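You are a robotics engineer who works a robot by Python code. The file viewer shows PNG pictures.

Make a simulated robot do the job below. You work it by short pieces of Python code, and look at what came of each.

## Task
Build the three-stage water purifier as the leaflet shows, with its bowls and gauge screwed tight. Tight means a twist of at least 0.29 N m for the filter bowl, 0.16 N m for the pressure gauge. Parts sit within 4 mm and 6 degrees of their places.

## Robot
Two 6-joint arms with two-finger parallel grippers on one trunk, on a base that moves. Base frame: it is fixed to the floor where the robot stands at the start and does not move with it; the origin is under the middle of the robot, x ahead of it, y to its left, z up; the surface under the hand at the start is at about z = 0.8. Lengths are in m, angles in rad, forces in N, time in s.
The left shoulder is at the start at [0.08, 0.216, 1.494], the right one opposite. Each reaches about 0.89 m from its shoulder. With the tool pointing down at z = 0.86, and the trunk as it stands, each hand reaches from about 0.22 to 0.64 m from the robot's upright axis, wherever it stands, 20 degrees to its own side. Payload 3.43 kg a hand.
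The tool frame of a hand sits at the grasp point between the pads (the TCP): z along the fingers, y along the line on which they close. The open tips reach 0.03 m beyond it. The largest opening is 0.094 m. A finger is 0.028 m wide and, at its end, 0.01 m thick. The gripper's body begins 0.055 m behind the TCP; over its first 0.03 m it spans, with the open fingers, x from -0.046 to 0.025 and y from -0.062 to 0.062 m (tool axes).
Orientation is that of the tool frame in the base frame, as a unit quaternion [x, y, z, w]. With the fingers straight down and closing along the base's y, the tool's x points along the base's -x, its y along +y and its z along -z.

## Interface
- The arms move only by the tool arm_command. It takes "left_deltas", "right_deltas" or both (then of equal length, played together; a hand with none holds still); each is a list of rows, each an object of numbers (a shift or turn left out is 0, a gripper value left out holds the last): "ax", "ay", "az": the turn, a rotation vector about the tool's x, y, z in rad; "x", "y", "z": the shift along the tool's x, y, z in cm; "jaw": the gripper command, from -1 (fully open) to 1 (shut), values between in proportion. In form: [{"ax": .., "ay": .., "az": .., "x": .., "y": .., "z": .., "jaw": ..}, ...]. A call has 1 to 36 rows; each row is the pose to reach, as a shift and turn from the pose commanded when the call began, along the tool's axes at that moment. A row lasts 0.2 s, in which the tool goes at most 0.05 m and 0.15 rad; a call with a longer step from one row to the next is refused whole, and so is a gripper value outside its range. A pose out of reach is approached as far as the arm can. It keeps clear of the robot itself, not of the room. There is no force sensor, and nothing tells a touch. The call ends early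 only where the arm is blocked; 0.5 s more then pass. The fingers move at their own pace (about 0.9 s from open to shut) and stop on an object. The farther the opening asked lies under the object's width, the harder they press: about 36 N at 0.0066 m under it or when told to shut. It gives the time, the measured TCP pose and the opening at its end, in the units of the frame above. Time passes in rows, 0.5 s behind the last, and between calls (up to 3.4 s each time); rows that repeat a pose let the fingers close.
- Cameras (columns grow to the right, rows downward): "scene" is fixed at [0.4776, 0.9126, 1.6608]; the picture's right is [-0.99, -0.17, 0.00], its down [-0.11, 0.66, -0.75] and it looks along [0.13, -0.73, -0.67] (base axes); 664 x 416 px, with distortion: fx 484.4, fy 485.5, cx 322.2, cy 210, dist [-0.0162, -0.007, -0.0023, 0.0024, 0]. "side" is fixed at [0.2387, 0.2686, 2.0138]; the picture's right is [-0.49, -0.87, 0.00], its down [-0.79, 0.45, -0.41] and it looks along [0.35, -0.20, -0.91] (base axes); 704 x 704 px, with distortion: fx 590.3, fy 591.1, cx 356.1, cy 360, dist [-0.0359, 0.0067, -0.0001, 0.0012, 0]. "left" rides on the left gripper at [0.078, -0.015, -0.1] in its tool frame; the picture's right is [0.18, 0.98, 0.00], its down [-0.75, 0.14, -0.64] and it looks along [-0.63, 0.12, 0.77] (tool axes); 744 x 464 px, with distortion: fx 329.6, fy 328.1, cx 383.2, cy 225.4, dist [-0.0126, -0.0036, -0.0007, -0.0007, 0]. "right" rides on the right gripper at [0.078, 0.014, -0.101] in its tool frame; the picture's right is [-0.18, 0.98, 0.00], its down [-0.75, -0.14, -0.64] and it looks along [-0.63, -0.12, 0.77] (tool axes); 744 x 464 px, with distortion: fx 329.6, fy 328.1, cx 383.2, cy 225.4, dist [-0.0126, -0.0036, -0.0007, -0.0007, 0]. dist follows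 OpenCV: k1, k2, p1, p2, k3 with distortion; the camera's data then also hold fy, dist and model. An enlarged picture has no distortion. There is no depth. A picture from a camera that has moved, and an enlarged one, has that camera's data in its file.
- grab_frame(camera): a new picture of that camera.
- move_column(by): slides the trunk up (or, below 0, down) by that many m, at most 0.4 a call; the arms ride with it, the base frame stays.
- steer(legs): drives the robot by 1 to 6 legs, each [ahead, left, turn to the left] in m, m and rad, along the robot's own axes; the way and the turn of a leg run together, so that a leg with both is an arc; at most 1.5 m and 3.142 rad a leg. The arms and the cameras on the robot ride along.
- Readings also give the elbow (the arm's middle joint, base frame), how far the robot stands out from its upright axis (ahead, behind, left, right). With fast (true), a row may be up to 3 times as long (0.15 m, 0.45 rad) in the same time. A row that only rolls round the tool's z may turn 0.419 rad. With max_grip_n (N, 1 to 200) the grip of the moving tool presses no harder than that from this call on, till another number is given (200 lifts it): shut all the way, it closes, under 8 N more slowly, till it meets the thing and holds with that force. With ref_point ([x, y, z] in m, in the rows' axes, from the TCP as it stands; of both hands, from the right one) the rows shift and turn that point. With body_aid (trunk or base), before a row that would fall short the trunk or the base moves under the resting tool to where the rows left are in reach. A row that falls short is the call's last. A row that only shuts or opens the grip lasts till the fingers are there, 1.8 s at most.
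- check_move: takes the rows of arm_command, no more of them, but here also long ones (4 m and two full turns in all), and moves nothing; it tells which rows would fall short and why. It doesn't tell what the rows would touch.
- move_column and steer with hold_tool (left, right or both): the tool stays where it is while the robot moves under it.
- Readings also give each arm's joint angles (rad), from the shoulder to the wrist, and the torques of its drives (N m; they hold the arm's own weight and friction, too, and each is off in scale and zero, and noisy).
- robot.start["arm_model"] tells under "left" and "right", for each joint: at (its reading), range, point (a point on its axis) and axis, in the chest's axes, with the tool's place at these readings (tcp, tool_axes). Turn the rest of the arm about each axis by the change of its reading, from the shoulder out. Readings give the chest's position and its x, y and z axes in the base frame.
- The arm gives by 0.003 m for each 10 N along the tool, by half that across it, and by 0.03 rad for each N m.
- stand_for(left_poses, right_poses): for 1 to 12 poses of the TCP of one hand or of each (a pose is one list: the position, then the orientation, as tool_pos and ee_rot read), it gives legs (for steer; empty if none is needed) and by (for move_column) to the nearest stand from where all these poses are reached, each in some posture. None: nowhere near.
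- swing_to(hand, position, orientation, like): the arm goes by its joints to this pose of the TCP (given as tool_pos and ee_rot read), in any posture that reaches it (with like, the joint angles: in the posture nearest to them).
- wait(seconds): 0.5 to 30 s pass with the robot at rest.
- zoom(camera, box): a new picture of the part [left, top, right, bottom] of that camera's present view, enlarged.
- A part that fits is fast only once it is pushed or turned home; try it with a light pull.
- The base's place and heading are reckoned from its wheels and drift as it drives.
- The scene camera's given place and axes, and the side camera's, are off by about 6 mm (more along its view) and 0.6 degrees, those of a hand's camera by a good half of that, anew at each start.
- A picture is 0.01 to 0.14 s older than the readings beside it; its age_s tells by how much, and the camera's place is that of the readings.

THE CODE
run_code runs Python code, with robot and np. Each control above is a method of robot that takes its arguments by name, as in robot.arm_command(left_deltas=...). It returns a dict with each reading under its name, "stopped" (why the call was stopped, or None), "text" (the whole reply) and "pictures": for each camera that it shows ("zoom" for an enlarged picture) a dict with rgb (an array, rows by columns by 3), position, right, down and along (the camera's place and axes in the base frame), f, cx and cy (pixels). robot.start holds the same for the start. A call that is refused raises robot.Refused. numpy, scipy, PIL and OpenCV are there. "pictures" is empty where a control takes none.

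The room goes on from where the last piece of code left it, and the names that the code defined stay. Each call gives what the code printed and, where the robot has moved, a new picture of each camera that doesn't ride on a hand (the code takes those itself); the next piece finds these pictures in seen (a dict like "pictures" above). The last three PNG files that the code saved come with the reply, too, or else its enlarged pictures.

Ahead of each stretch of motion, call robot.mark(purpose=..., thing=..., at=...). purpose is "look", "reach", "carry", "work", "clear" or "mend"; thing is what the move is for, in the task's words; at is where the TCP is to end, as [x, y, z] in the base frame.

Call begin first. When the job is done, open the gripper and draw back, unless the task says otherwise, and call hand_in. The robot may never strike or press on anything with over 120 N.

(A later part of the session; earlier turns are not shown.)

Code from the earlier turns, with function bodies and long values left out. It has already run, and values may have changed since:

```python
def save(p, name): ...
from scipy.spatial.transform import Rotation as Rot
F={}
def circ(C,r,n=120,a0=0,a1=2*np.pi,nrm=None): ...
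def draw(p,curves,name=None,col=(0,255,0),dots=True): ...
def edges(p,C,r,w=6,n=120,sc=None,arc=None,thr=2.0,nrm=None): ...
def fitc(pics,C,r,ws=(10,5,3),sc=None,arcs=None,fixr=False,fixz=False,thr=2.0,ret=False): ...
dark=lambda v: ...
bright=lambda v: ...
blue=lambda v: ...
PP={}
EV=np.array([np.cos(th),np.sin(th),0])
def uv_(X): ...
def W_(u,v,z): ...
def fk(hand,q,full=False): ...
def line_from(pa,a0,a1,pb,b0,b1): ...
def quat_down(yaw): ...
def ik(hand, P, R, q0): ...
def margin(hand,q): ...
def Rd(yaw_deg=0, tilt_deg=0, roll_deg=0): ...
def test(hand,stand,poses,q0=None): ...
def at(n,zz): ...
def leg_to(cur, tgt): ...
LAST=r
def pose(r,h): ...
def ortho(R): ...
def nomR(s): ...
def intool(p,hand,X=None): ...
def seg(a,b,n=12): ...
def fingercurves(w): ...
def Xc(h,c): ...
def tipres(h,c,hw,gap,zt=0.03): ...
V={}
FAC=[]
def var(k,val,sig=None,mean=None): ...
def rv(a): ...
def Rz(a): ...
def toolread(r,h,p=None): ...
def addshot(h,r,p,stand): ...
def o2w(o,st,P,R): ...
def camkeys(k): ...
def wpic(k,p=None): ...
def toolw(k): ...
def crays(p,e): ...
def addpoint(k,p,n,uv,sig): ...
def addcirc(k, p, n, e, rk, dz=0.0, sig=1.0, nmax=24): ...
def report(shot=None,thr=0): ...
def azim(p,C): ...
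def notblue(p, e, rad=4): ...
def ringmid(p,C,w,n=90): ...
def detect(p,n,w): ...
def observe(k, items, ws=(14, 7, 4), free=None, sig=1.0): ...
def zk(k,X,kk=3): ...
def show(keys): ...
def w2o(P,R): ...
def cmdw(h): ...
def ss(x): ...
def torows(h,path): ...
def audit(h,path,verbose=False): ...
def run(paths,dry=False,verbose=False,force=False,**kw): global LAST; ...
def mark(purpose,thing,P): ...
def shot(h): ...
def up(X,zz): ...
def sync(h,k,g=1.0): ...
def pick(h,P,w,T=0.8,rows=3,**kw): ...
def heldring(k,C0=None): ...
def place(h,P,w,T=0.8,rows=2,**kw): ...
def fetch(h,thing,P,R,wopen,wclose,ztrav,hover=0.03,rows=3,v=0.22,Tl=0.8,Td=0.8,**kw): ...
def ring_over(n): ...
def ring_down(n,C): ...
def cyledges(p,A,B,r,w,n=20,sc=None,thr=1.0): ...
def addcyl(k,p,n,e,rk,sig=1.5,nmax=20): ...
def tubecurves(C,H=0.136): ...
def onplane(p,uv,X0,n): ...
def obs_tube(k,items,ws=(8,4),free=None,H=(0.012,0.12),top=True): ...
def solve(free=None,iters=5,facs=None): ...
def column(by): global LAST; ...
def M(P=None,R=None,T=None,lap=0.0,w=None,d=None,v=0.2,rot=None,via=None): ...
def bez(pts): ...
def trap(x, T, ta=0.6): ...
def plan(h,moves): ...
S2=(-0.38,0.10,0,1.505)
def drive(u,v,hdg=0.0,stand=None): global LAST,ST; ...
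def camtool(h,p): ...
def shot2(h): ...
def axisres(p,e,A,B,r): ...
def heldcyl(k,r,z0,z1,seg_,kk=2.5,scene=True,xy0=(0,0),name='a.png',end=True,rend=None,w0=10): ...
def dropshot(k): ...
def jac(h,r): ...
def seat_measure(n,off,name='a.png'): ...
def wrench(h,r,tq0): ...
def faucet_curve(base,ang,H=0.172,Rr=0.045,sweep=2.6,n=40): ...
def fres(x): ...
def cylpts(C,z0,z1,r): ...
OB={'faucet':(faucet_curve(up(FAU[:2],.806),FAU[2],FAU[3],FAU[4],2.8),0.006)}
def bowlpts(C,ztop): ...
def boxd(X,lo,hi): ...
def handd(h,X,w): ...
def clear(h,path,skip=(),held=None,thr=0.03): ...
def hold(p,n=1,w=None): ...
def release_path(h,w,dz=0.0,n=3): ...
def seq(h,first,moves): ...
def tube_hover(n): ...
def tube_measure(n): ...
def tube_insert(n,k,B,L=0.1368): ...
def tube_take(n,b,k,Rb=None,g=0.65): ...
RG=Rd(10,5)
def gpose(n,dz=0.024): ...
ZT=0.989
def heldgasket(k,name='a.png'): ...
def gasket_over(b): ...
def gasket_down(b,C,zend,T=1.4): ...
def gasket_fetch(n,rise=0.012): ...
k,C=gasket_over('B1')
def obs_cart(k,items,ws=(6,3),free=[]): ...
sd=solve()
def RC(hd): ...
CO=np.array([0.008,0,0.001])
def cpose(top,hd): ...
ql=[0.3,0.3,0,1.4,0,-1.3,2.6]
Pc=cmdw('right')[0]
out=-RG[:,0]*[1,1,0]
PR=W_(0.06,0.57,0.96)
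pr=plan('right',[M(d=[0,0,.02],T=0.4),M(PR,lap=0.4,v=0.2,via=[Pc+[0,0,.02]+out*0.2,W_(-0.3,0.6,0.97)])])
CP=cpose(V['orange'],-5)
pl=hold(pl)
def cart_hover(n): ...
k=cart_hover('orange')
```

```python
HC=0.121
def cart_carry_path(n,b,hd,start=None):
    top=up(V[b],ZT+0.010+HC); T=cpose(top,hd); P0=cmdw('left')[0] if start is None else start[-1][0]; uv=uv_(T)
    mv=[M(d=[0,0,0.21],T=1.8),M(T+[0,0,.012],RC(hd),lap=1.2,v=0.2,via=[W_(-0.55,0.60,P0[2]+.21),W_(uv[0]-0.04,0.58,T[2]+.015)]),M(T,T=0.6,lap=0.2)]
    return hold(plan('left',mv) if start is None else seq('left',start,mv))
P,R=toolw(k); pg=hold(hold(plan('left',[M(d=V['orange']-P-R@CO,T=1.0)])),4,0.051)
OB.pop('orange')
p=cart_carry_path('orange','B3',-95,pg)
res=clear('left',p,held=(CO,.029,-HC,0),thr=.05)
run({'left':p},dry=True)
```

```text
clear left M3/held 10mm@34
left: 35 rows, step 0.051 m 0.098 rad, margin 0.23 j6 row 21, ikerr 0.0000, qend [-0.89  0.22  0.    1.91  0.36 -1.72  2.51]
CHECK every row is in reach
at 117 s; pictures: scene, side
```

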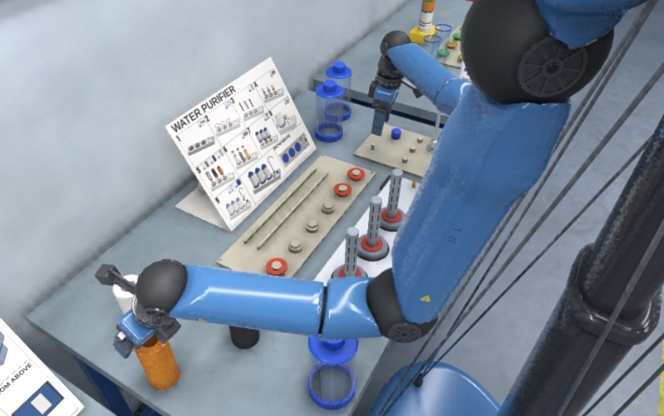

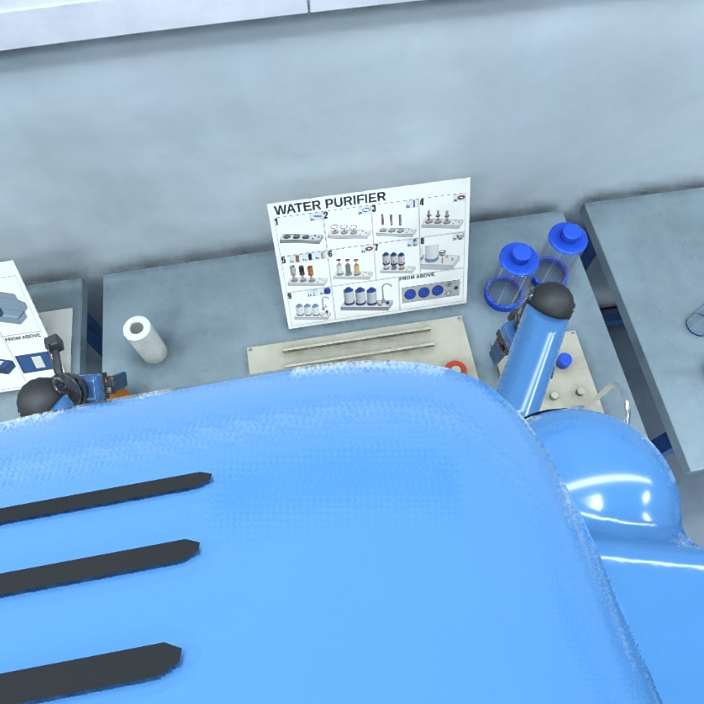

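```python
def cart_carry_path(n,b,hd,start=None):
    top=up(V[b],ZT+0.010+HC); T=cpose(top,hd); P0=cmdw('left')[0] if start is None else start[-1][0]; uv=uv_(T)
    mv=[M(d=[0,0,0.21],T=1.8),M(T+[0,0,.012],RC(hd),lap=1.0,v=0.2,via=[W_(min(-0.55,uv_(P0)[0]+.15),max(0.60,uv_(P0)[1]-.1),P0[2]+.21),W_(uv[0]-0.04,0.58,T[2]+.015)]),M(T,T=0.6,lap=0.2)]
    return hold(plan('left',mv) if start is None else seq('left',start,mv))
run({'left':pg}); assert 0.054<LAST['left_gripper_width']<0.06
def cart_carry(n,b,hd):
    mark('carry',n+' cartridge',cpose(up(V[b],0.977),hd))
    p=cart_carry_path(n,b,hd); res=clear('left',p,held=(CO,.029,-HC,0),thr=.04); assert min(v[0] for v in res.values())>0.008
    run({'left':p})
    k=shot('left'); P,R=toolw(k); print('tool-cmd',uv_(P-cmdw('left')[0])); C=P+R@CO
    cur=[circ(C,.029,40),circ(C,.0137,20),circ(C-[0,0,HC],.0137,20),circ(up(V[b],ZT),.0092,12)]+[circ(V[x],.035,40) for x in('B1','B2','B3')]
    draw(wpic(k),cur,'a.png'); draw(wpic(k,zk(k,C,4)),cur,'b.png'); return k
k=cart_carry('orange','B3',-95)
```

```text
left: 10 rows, step 0.015 m 0.000 rad, margin 0.43 j7 row 1, ikerr 0.0000, qend [ 0.46  0.09  0.    1.45  0.29 -1.09  2.52]
t=119.7 left err mm(uvz) [-2.1  0.1 -0.4] mrad [ 0.7  0.1 -3.5] w 0.0608 tq [0.65, 12.05, 1.01, 8.62, 0.24, 0.46, 0.14] chest z 1.5035
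Traceback (most recent call last):
  File "code67", line 6, in <module>
    run({'left':pg}); assert 0.054<LAST['left_gripper_width']<0.06
                             ^^^^^^^^^^^^^^^^^^^^^^^^^^^^^^^^^^^^^
AssertionError
at 120 s; pictures: scene, side
```

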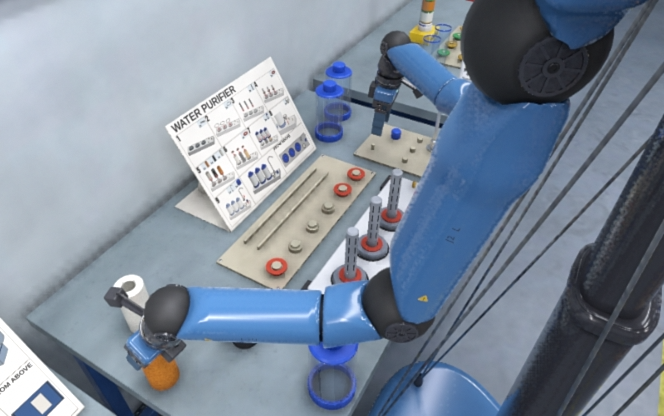

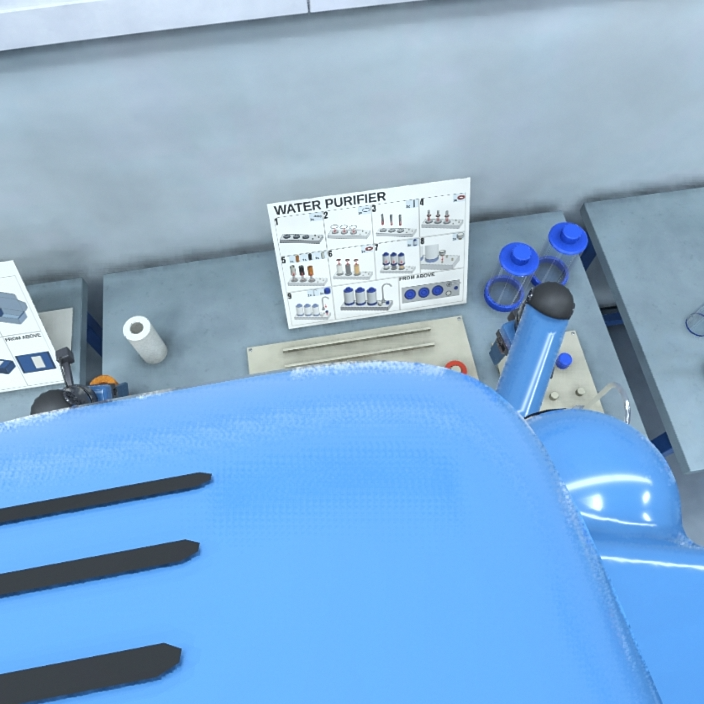

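```python
k=shot('left'); P,R=toolw(k); C=P+R@CO
q=wpic(k,zk(k,C,2.5)); draw(q,[circ(C,.029,40),circ(C,.0137,20)],'a.png')
q2=wpic('scene',zk('scene',C-[0,0,.03],4)); draw(q2,[circ(up(V['orange'],.801),.029,40)],'b.png')
```

```text
at 120 s; pictures: a.png, b.png
```

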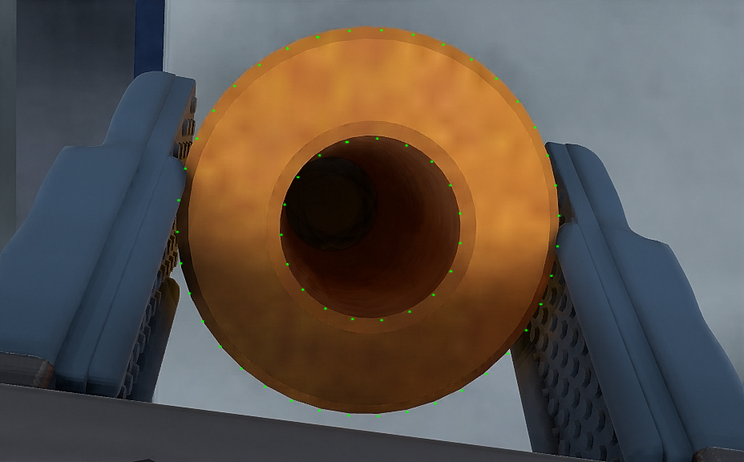

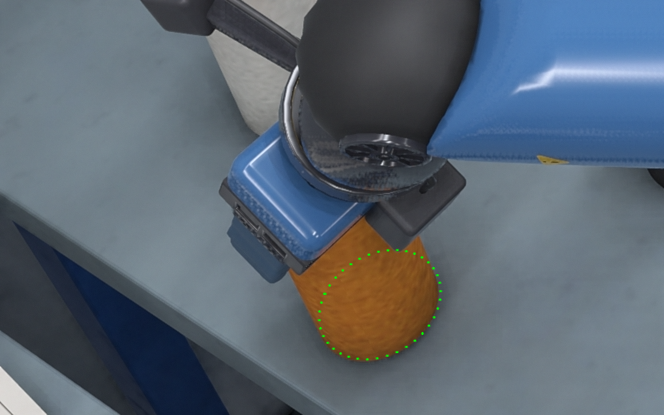

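```python
CO=np.array([0.004,0,0.0135])
mark('mend','orange cartridge',cpose(V['orange'],-5))
p=seq('left',release_path('left',0.072,0,2),[M(cpose(V['orange'],-5),T=0.6)])
run({'left':hold(p,3,0.051)})
k=shot('left'); P,R=toolw(k); C=P+R@CO
q=wpic(k,zk(k,C,2.5)); draw(q,[circ(C,.029,40),circ(C,.0137,20)],'a.png')
```

```text
left: 8 rows, step 0.006 m 0.000 rad, margin 0.47 j7 row 5, ikerr 0.0000, qend [ 0.46  0.08  0.    1.5   0.29 -1.13  2.53]
t=122.8 left err mm(uvz) [-1.3 -0.1  0.1] mrad [ 5.8 -0.2 -1.7] w 0.0575 tq [0.57, 12.02, 0.7, 8.6, 0.46, 0.41, 0.13] chest z 1.5035
at 123 s; pictures: scene, side, a.png
```

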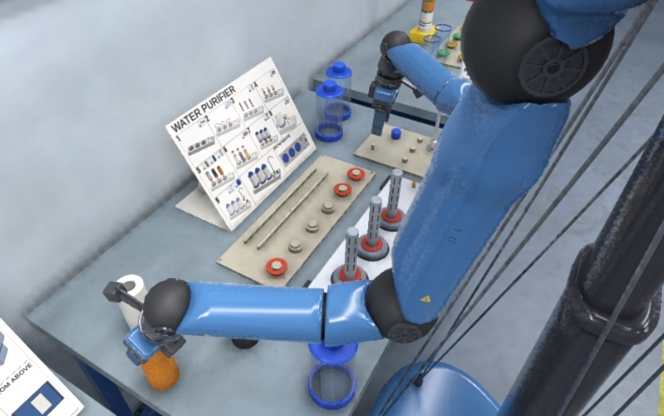

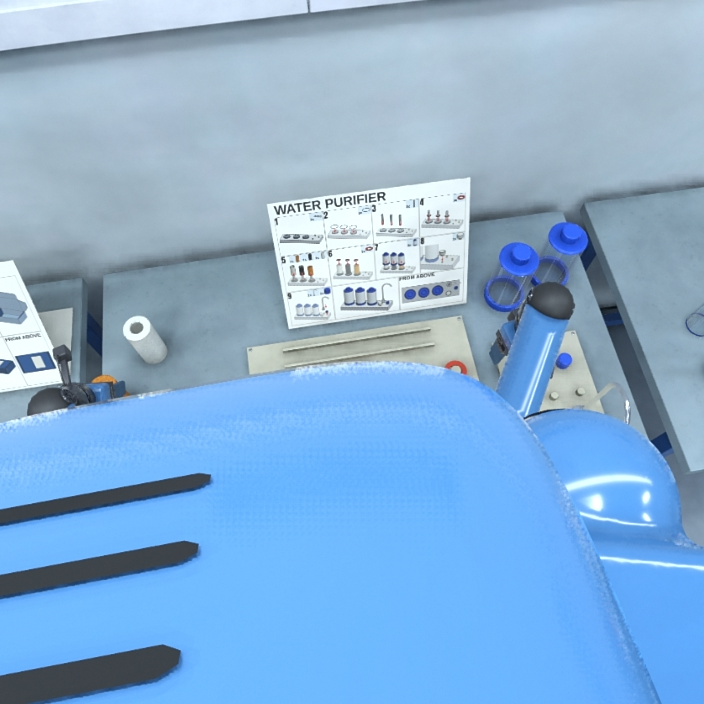

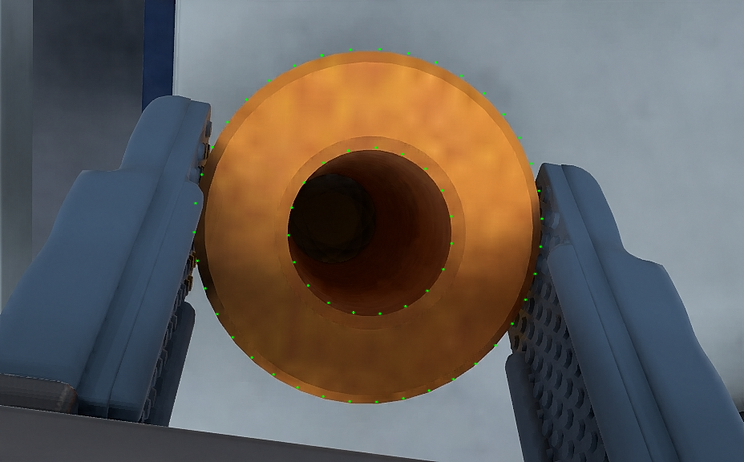

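```python
def cart_carry(n,b,hd):
    mark('carry',n+' cartridge',cpose(up(V[b],0.977),hd))
    p=cart_carry_path(n,b,hd); res=clear('left',p,held=(CO,.029,-HC,0),thr=.04); assert min(v[0] for v in res.values())>0.008
    run({'left':p})
    k=shot('left'); P,R=toolw(k); print('tool-cmd',uv_(P-cmdw('left')[0])); C=P+R@CO
    cur=[circ(C,.029,40),circ(C,.0137,20),circ(C-[0,0,HC],.0137,20),circ(up(V[b],ZT),.0092,12)]+[circ(V[x],.035,40) for x in('B1','B2','B3')]
    draw(wpic(k),cur,'a.png'); draw(wpic(k,zk(k,C,5)),cur,'b.png'); return k
k=cart_carry('orange','B3',-95)
```

```text
clear left M3/held 10mm@25
left: 26 rows, step 0.048 m 0.098 rad, margin 0.19 j6 row 12, ikerr 0.0000, qend [-0.89  0.23  0.    1.94  0.36 -1.76  2.52]
t=128.3 left err mm(uvz) [-1.1  0.4 -1. ] mrad [ 5.7 -0.9 -2. ] w 0.0575 tq [0.03, 15.95, 0.87, 8.58, 0.59, 0.74, 0.11] chest z 1.5035
tool-cmd [-0.0012  0.0006 -0.0006]
at 128 s; pictures: scene, side, a.png, b.png
```

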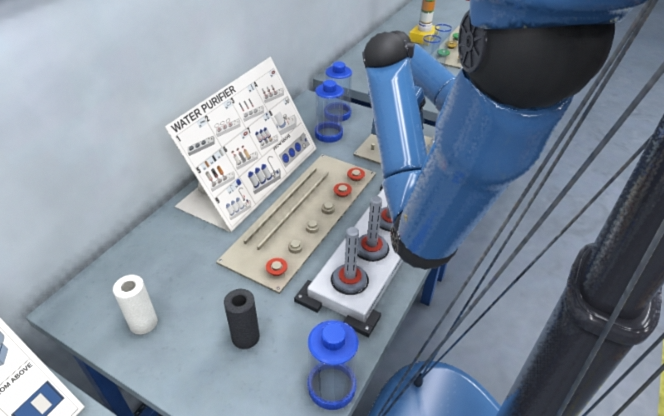

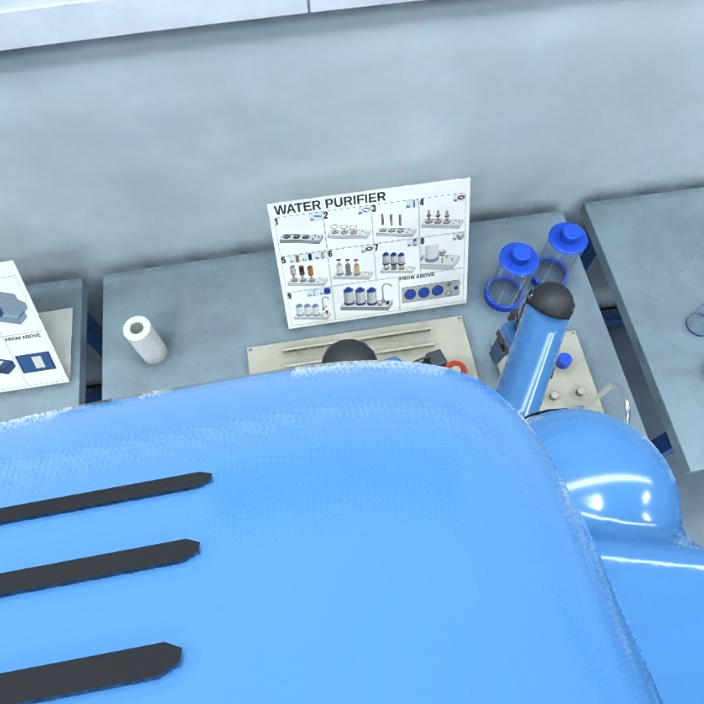

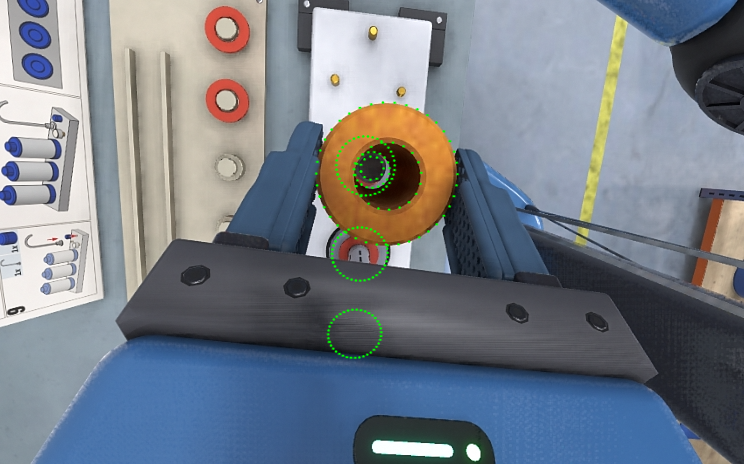

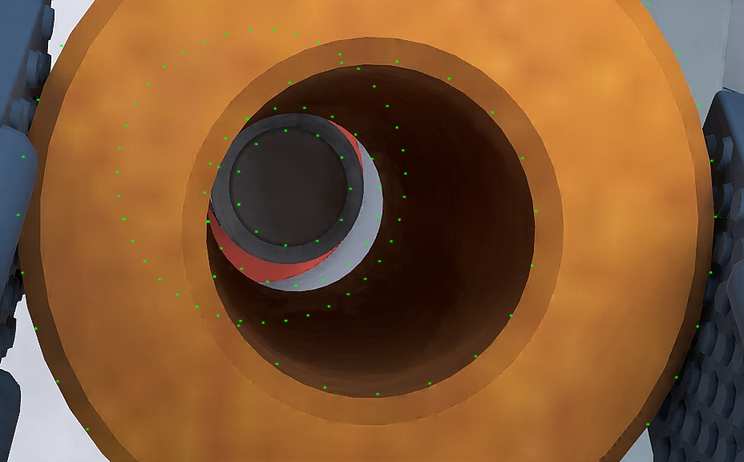

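```python
def bore_measure(k,b):
    P,R=toolw(k); C=P+R@CO; q=wpic(k,zk(k,C-[0,0,.06],6))
    Cb,r,i1=fitc([q],C-[0,0,HC-.001],0.0137,ws=(20,8,4),sc=bright,fixr=True,fixz=True,thr=2)
    Ct,r,i2=fitc([q],up(V[b],ZT-.0025),0.0124,ws=(14,7,4),sc=dark,fixr=True,fixz=True,thr=1.5)
    print('bottom - tube',uv_(Cb-Ct),i1,i2,'tube seen - map',uv_(Ct-V[b])[:2],'bottom - top',uv_(Cb-C)[:2])
    draw(q,[circ(Cb,.0137,30),circ(Ct,.0124,30)],'b.png'); return Ct-Cb
d=bore_measure(k,'B3')
```

```text
bottom - tube [-0.0021 -0.0006  0.0129] [(101, 0.42)] [(75, 0.46)] tube seen - map [0.0001 0.0008] bottom - top [-0.0009 -0.0004]
at 128 s; pictures: b.png
```

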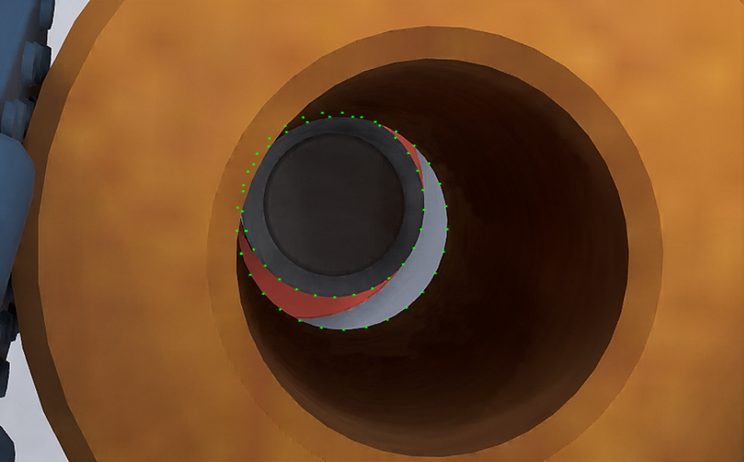

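```python
def cart_down(k,b,d):
    P,R=toolw(k); C=P+R@CO; dz=V[b][2]+0.004+HC-C[2]-0.001; tq0=np.array(LAST['left_joint torques'])
    dt=up(V[b],0)-up(C,0)
    p=plan('left',[M(d=[d[0],d[1],0],T=0.4),M(d=[0,0,-0.022],T=0.8,lap=0.2),M(d=np.r_[0.5*(dt[:2]-d[:2]),dz+0.022],T=2.0,lap=0.4)])
    p=hold(p); clear('left',p,skip=('M'+b[1],),thr=.04)
    run({'left':p}); print('force',wrench('left',LAST,tq0))
    k=shot('left'); P,R=toolw(k); C=P+R@CO; print('top - boss',uv_(C-V[b]))
    q=wpic(k,zk(k,C,2.5)); draw(q,[circ(C,.029,40),circ(up(V[b],ZT),.0092,20)],'a.png'); return k
k=cart_down(k,'B3',d)
```

```text
clear left M2/body 31mm@14
left: 14 rows, step 0.017 m 0.000 rad, margin 0.25 j6 row 1, ikerr 0.0000, qend [-0.89  0.13  0.    1.61  0.36 -1.36  2.37]
t=131.4 left err mm(uvz) [-0.  -0.9  2.7] mrad [-0.2 -3.5 -1.1] w 0.0575 tq [0.34, 10.5, 0.67, 6.1, 0.39, 0.05, 0.16] chest z 1.5036
force [-3.41  5.91 -6.1  -0.99 -0.3   0.28]
top - boss [ 0.0012 -0.0008  0.1275]
at 131 s; pictures: scene, side, a.png
```

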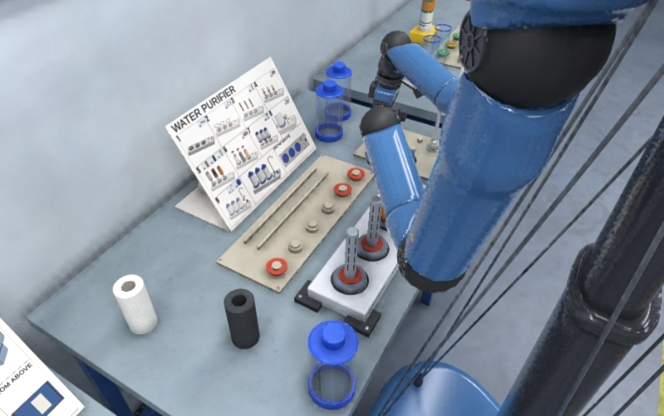

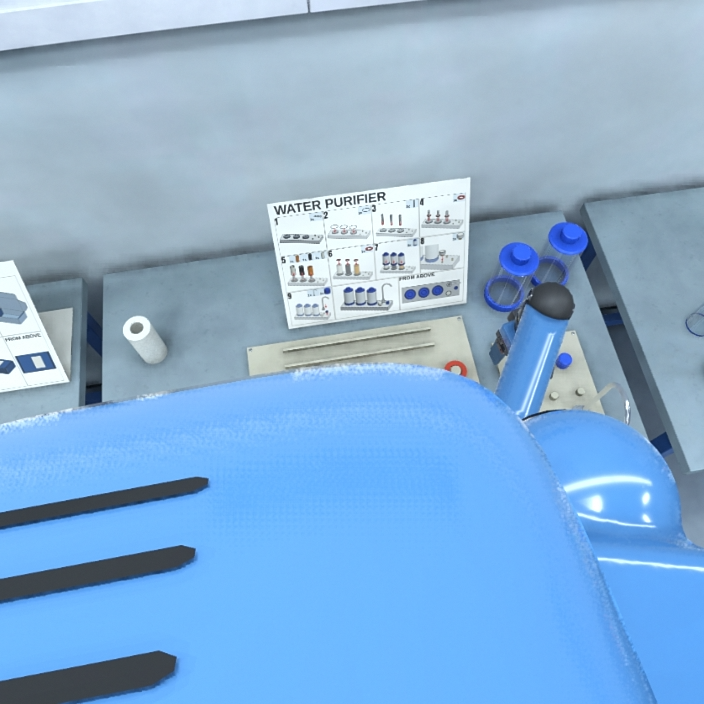

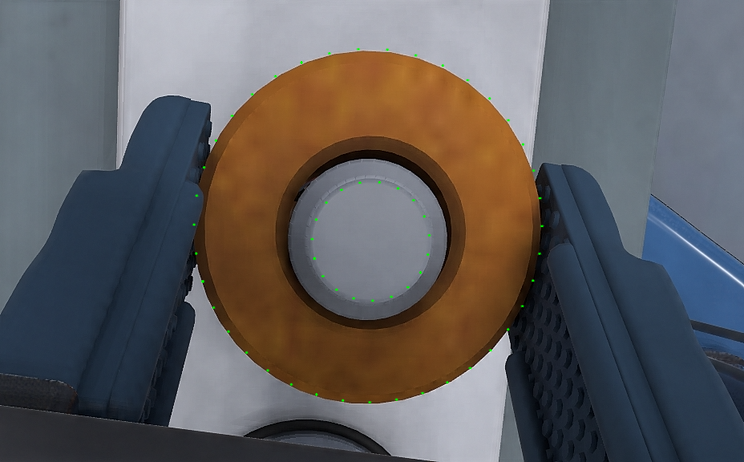

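```python
def cartpts(b): return np.r_[cylpts(V[b],.852,.981,.029)[0],cylpts(V[b],.98,.989,.0125)[0]],0.0
OB['M3']=cartpts('B3')
def cart_next(n,hd):
    Pc=cmdw('left')[0]; CP=cpose(V[n],hd); mark('reach',n+' cartridge',CP)
    p=seq('left',release_path('left',0.084,0.002,3),[M(d=[0,0,0.06],T=0.8),M(CP+[0,0,0.09],RC(hd),lap=0.4,v=0.22,via=[Pc+W_(-0.02,0.16,0.07),up(CP,1.04)]),M(CP+[0,0,0.045],T=0.8,lap=0.6)])
    p=hold(p); res=clear('left',seq('left',p,[M(CP)]),thr=.035); assert min(v[0] for v in res.values())>0.008
    run({'left':p}); return cart_hover(n)
k=cart_next('black',-25)
q=wpic('scene',zk('scene',V['B3']+[0,0,.07],5)); draw(q,[circ(up(V['B3'],.8566+.1225),.029,40),circ(up(V['B3'],.8566+.0015),.029,40),circ(up(V['B3'],ZT),.0092,20)],'b.png')
```

```text
clear left black/tip 13mm@25; M3/tip 13mm@1; M3/finger 13mm@1; black/finger 13mm@26; M2/body 32mm@1
left: 21 rows, step 0.044 m 0.111 rad, margin 0.43 j7 row 14, ikerr 0.0000, qend [ 0.21 -0.22  0.    1.95  0.31 -1.3   2.48]
t=135.8 left err mm(uvz) [0.5 0.6 0.7] mrad [ 3.3  0.2 -4.9] w 0.0844 tq [-0.17, 7.13, 0.83, 8.65, 0.44, 0.57, 0.18] chest z 1.5035
sh33/black:0.1 sh33/black:0.0
top - tool [-0.0005  0.0003 -0.0457] tool-cmd [ 0.0005 -0.0001  0.0007] [ 0.0036  0.0006 -0.0051]
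at 136 s; pictures: scene, side, a.png, b.png
```

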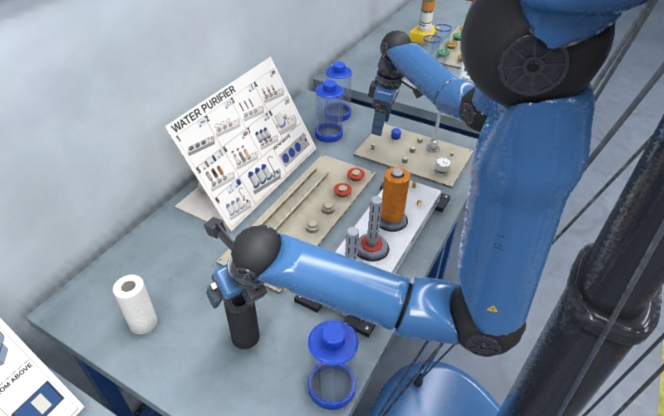

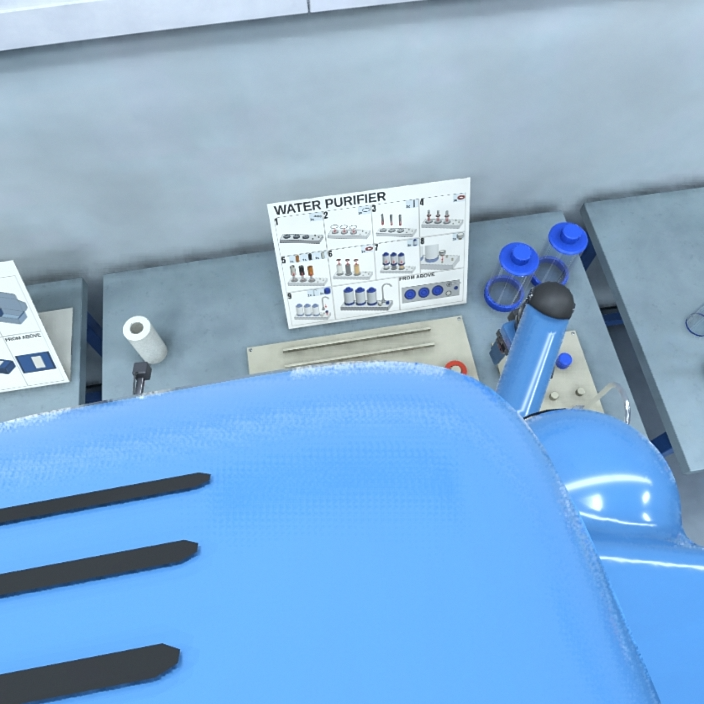

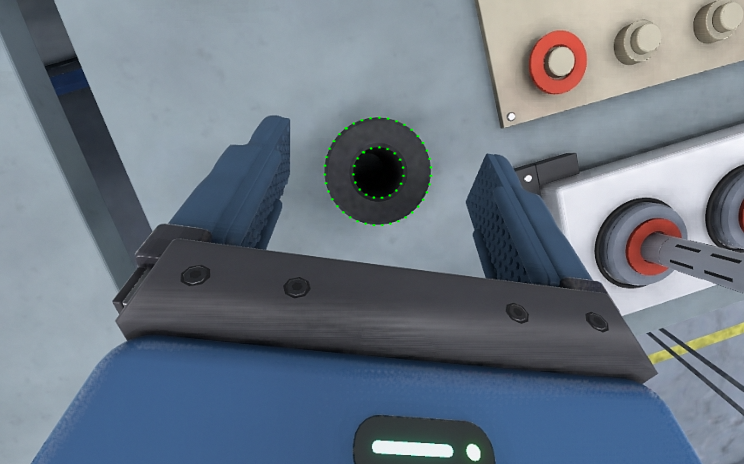

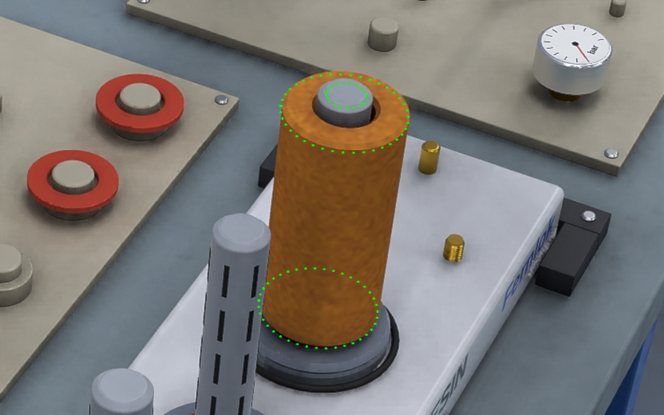

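```python
HC=0.1225; ZT=0.990
def cart_grip(n,k):
    P,R=toolw(k); pg=hold(hold(plan('left',[M(d=V[n]-P-R@CO,T=1.0)])),3,0.051)
    run({'left':pg}); assert 0.054<LAST['left_gripper_width']<0.0595; OB.pop(n)
cart_grip('black',k)
k=cart_carry('black','B2',-85)
d=bore_measure(k,'B2')
```

```text
left: 9 rows, step 0.014 m 0.000 rad, margin 0.52 j7 row 1, ikerr 0.0000, qend [ 0.21 -0.22  0.    1.8   0.33 -1.17  2.43]
t=138.9 left err mm(uvz) [-0.3 -0.3 -1.2] mrad [ 3.8  3.3 -6.4] w 0.0569 tq [0.08, 7.01, 0.64, 9.64, 0.61, 0.67, 0.18] chest z 1.5025
clear left M2/held 11mm@19
left: 20 rows, step 0.048 m 0.105 rad, margin 0.13 j6 row 16, ikerr 0.0000, qend [-0.71 -0.    0.    2.25  0.37 -1.84  2.54]
t=143.0 left err mm(uvz) [-1.4 -1.4 -0.3] mrad [ 2.2  1.4 -3.7] w 0.0569 tq [0.06, 10.24, 0.67, 8.41, 0.53, 0.71, 0.17] chest z 1.5025
tool-cmd [-0.002  -0.0014  0.0001]
bottom - tube [-0.0013 -0.0015  0.0136] [(69, 0.7)] [(67, 0.31)] tube seen - map [ 0.0002 -0.0004] bottom - top [ 0.001  -0.0004]
at 143 s; pictures: scene, side, a.png, b.png
```

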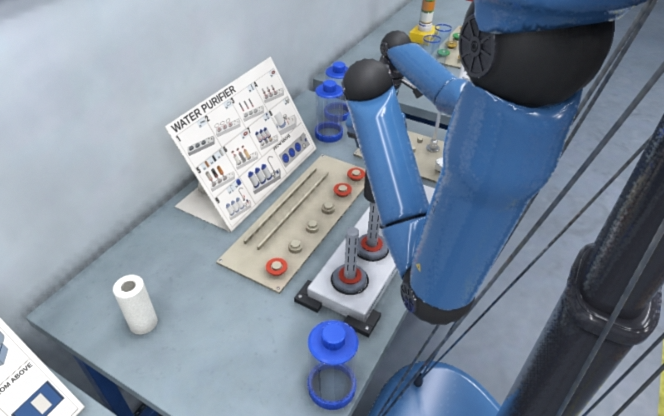

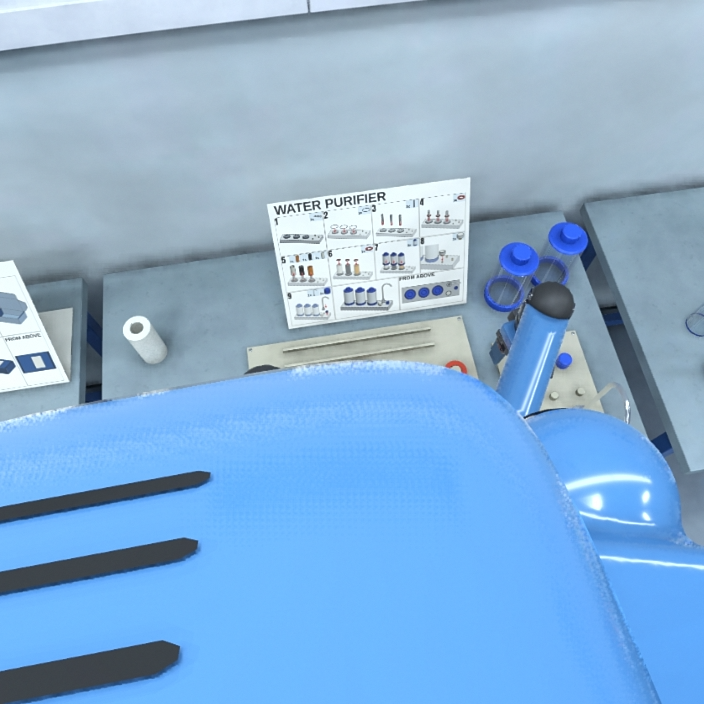

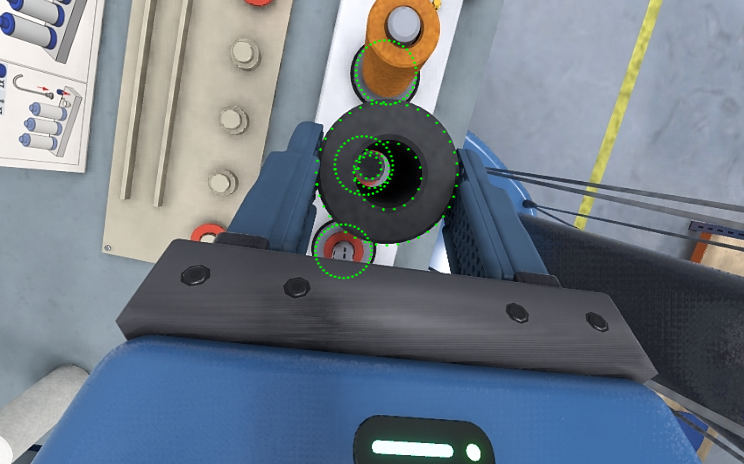

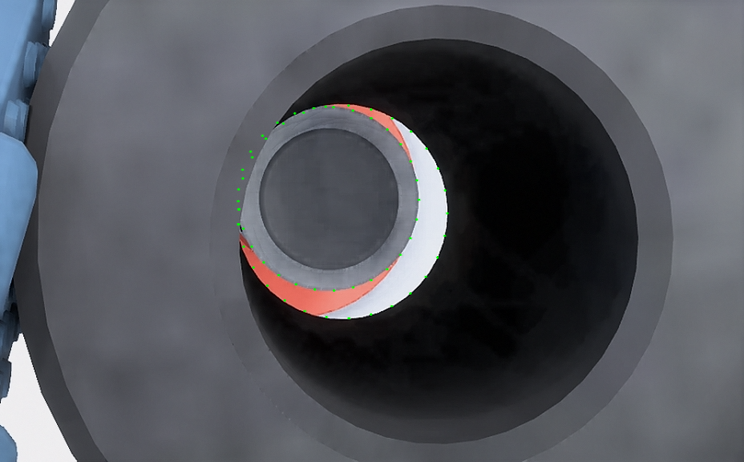

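```python
k=cart_down(k,'B2',d*0.85)
```

```text
clear left M1/body 31mm@13
left: 14 rows, step 0.017 m 0.000 rad, margin 0.17 j6 row 1, ikerr 0.0000, qend [-0.71 -0.13  0.    1.9   0.36 -1.39  2.37]
t=146.4 left err mm(uvz) [ 0.1 -1.9 -0.7] mrad [ 3.5  0.9 -3.2] w 0.0569 tq [0.69, 9.0, 0.86, 8.28, 0.69, 0.71, 0.09] chest z 1.5025
force [-0.72  3.73 -0.77 -0.86 -0.07 -0.09]
top - boss [ 0.001  -0.0007  0.125 ]
at 146 s; pictures: scene, side, a.png
```

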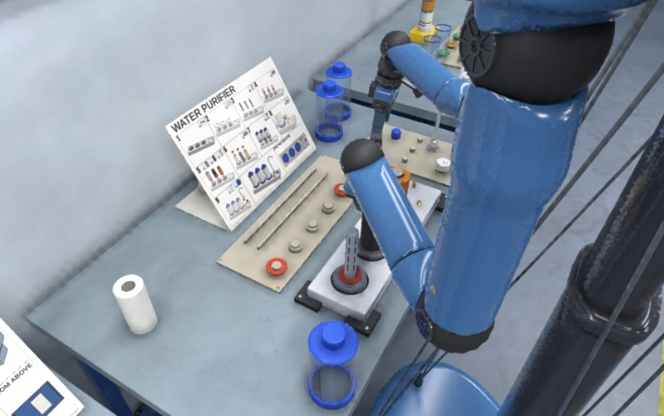

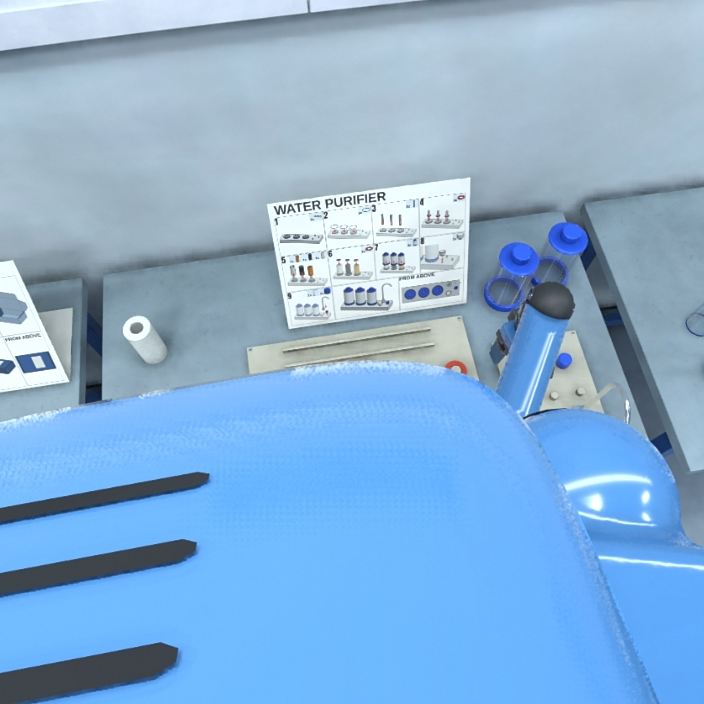

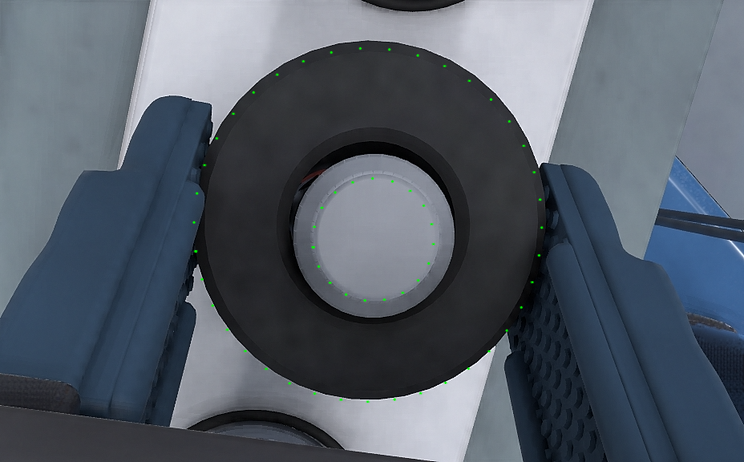

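```python
OB['M2']=cartpts('B2')
k=cart_next('white',-15)
q=wpic('scene',zk('scene',V['B2']+[0,0,.07],5)); draw(q,[circ(up(V['B2'],.8566+.1225),.029,40),circ(up(V['B2'],.8566+.0015),.029,40),circ(up(V['B2'],ZT),.0092,20)],'b.png')
```

```text
clear left M2/tip 12mm@4; M2/finger 12mm@1; white/tip 13mm@26; white/finger 13mm@28; M1/body 32mm@1
left: 23 rows, step 0.041 m 0.094 rad, margin 0.40 j7 row 20, ikerr 0.0000, qend [ 0.25  0.38  0.    1.23  0.27 -1.16  2.58]
t=151.4 left err mm(uvz) [-0.2 -1.9 -1.2] mrad [-2.8 -2.5 -4.8] w 0.0841 tq [0.41, 18.28, 0.83, 8.99, 0.39, 0.44, 0.17] chest z 1.5025
sh36/white:0.1 sh36/white:0.1
top - tool [ 0.0007  0.0016 -0.0441] tool-cmd [-0.0007 -0.0017 -0.0009] [-0.0019 -0.0026 -0.0051]
at 151 s; pictures: scene, side, a.png, b.png
```

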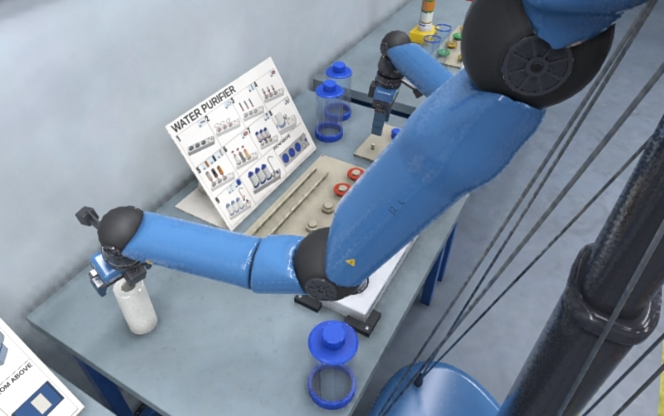

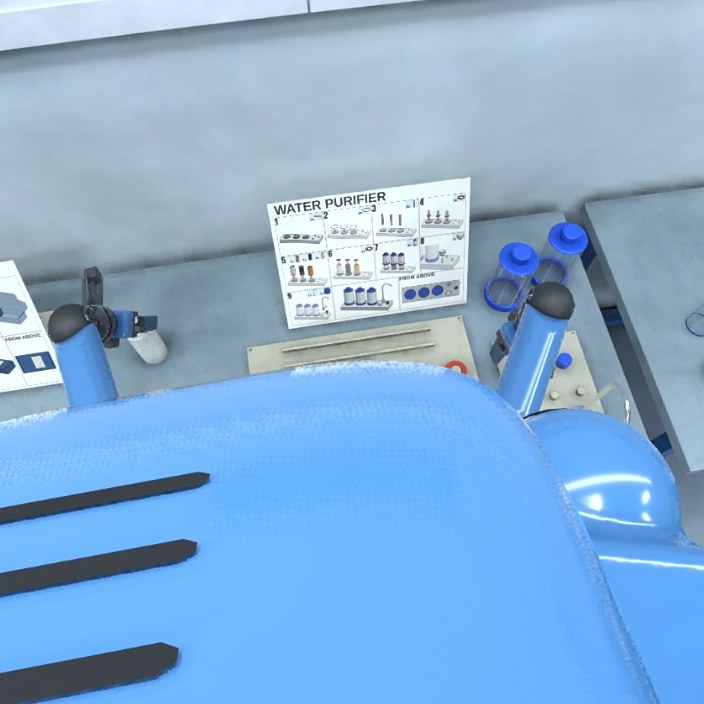

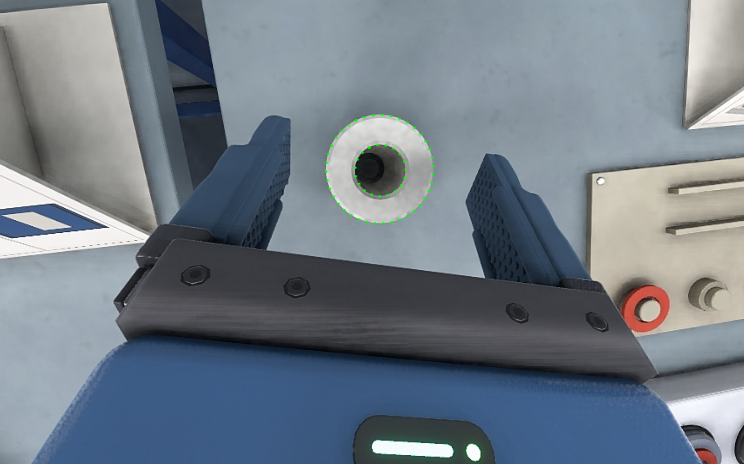

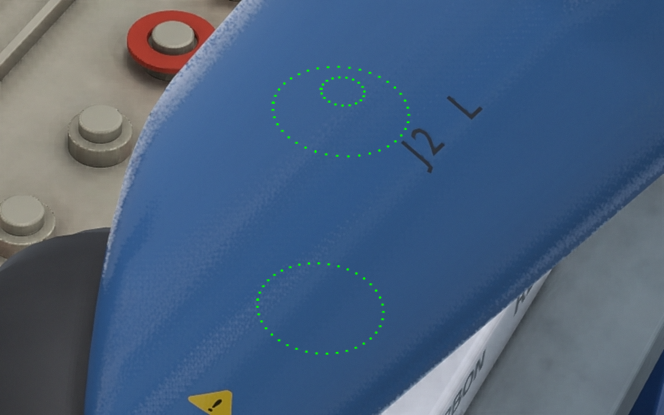

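```python
cart_grip('white',k)
k=cart_carry('white','B1',-85)
d=bore_measure(k,'B1')
```

```text
left: 9 rows, step 0.013 m 0.000 rad, margin 0.43 j7 row 1, ikerr 0.0000, qend [ 0.25  0.41  0.    1.05  0.29 -1.01  2.53]
t=153.9 left err mm(uvz) [-0.6 -0.7 -0.3] mrad [-2.4 -2.8 -4.6] w 0.0564 tq [0.1, 17.32, 0.73, 8.04, 0.44, 0.31, 0.13] chest z 1.5025
clear left M1/held 11mm@21
left: 22 rows, step 0.047 m 0.102 rad, margin 0.02 j6 row 18, ikerr 0.0000, qend [-0.37 -0.16  0.    2.41  0.5  -1.95  2.29]
t=158.4 left err mm(uvz) [-0.4 -2.6 -1.9] mrad [-1.1  1.2 -4.4] w 0.0564 tq [0.42, 6.69, 0.77, 7.96, 0.53, 0.53, 0.13] chest z 1.5025
tool-cmd [-0.0008 -0.0023 -0.0019]
bottom - tube [-0.0032 -0.0024  0.0116] [(80, 0.22)] [(64, 0.26)] tube seen - map [ 0.0006 -0.0001] bottom - top [-0.0019 -0.0001]
at 158 s; pictures: scene, side, a.png, b.png
```

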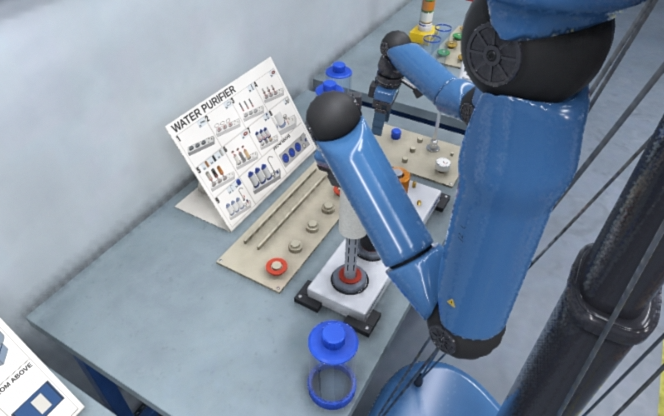

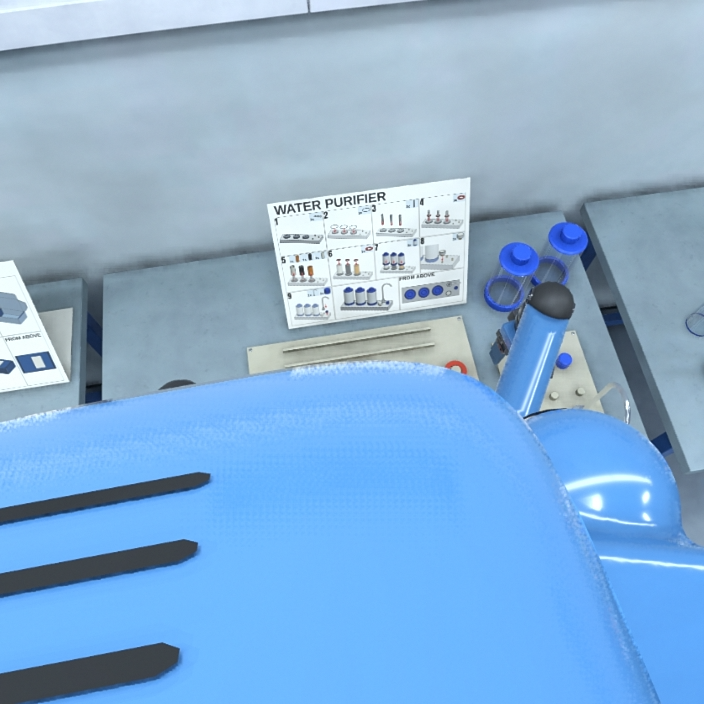

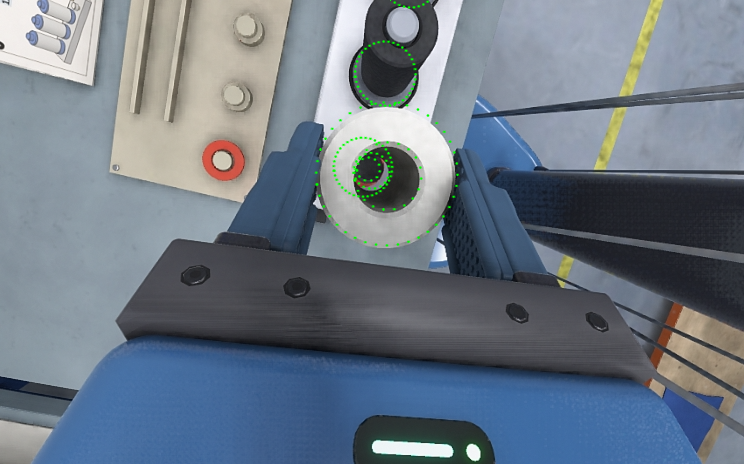

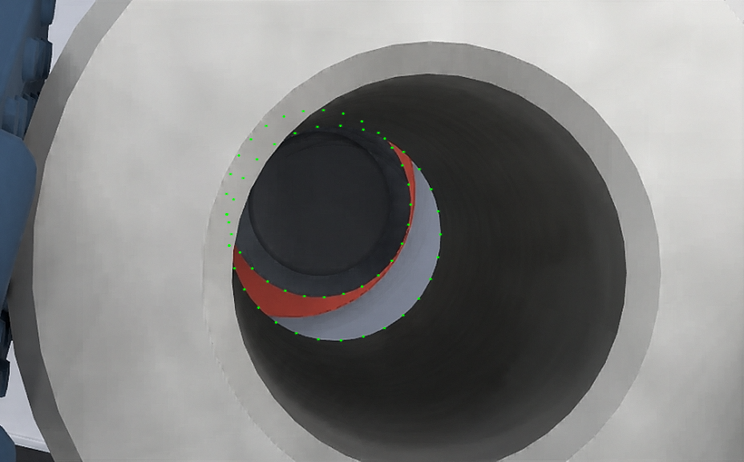

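```python
P,R=toolw(k); C=P+R@CO; q=wpic(k,zk(k,C,2.5))
Ct,r,info=fitc([q],C,0.0137,ws=(14,7,3),sc=dark,fixr=True); print(R.T@(Ct-P),info)
CO0=CO.copy(); CO=R.T@(up(Ct,C[2]+0.5*(Ct[2]-C[2]))-P)
k=cart_down(k,'B1',d*0.9)
```

```text
[ 0.0019 -0.      0.0138] [(120, 0.08)]
clear left 
left: 14 rows, step 0.017 m 0.000 rad, margin 0.06 j6 row 1, ikerr 0.0000, qend [-0.38 -0.28  0.    2.04  0.46 -1.51  2.07]
t=161.3 left err mm(uvz) [-1.  -1.7 -0.1] mrad [-2.3 -0.6 -4.7] w 0.0564 tq [0.62, 3.96, 0.87, 7.56, 0.23, 0.3, 0.12] chest z 1.5031
force [-5.67  3.29 -1.11 -0.33 -0.93  0.51]
top - boss [-0.0003  0.0009  0.1276]
at 161 s; pictures: scene, side, a.png
```

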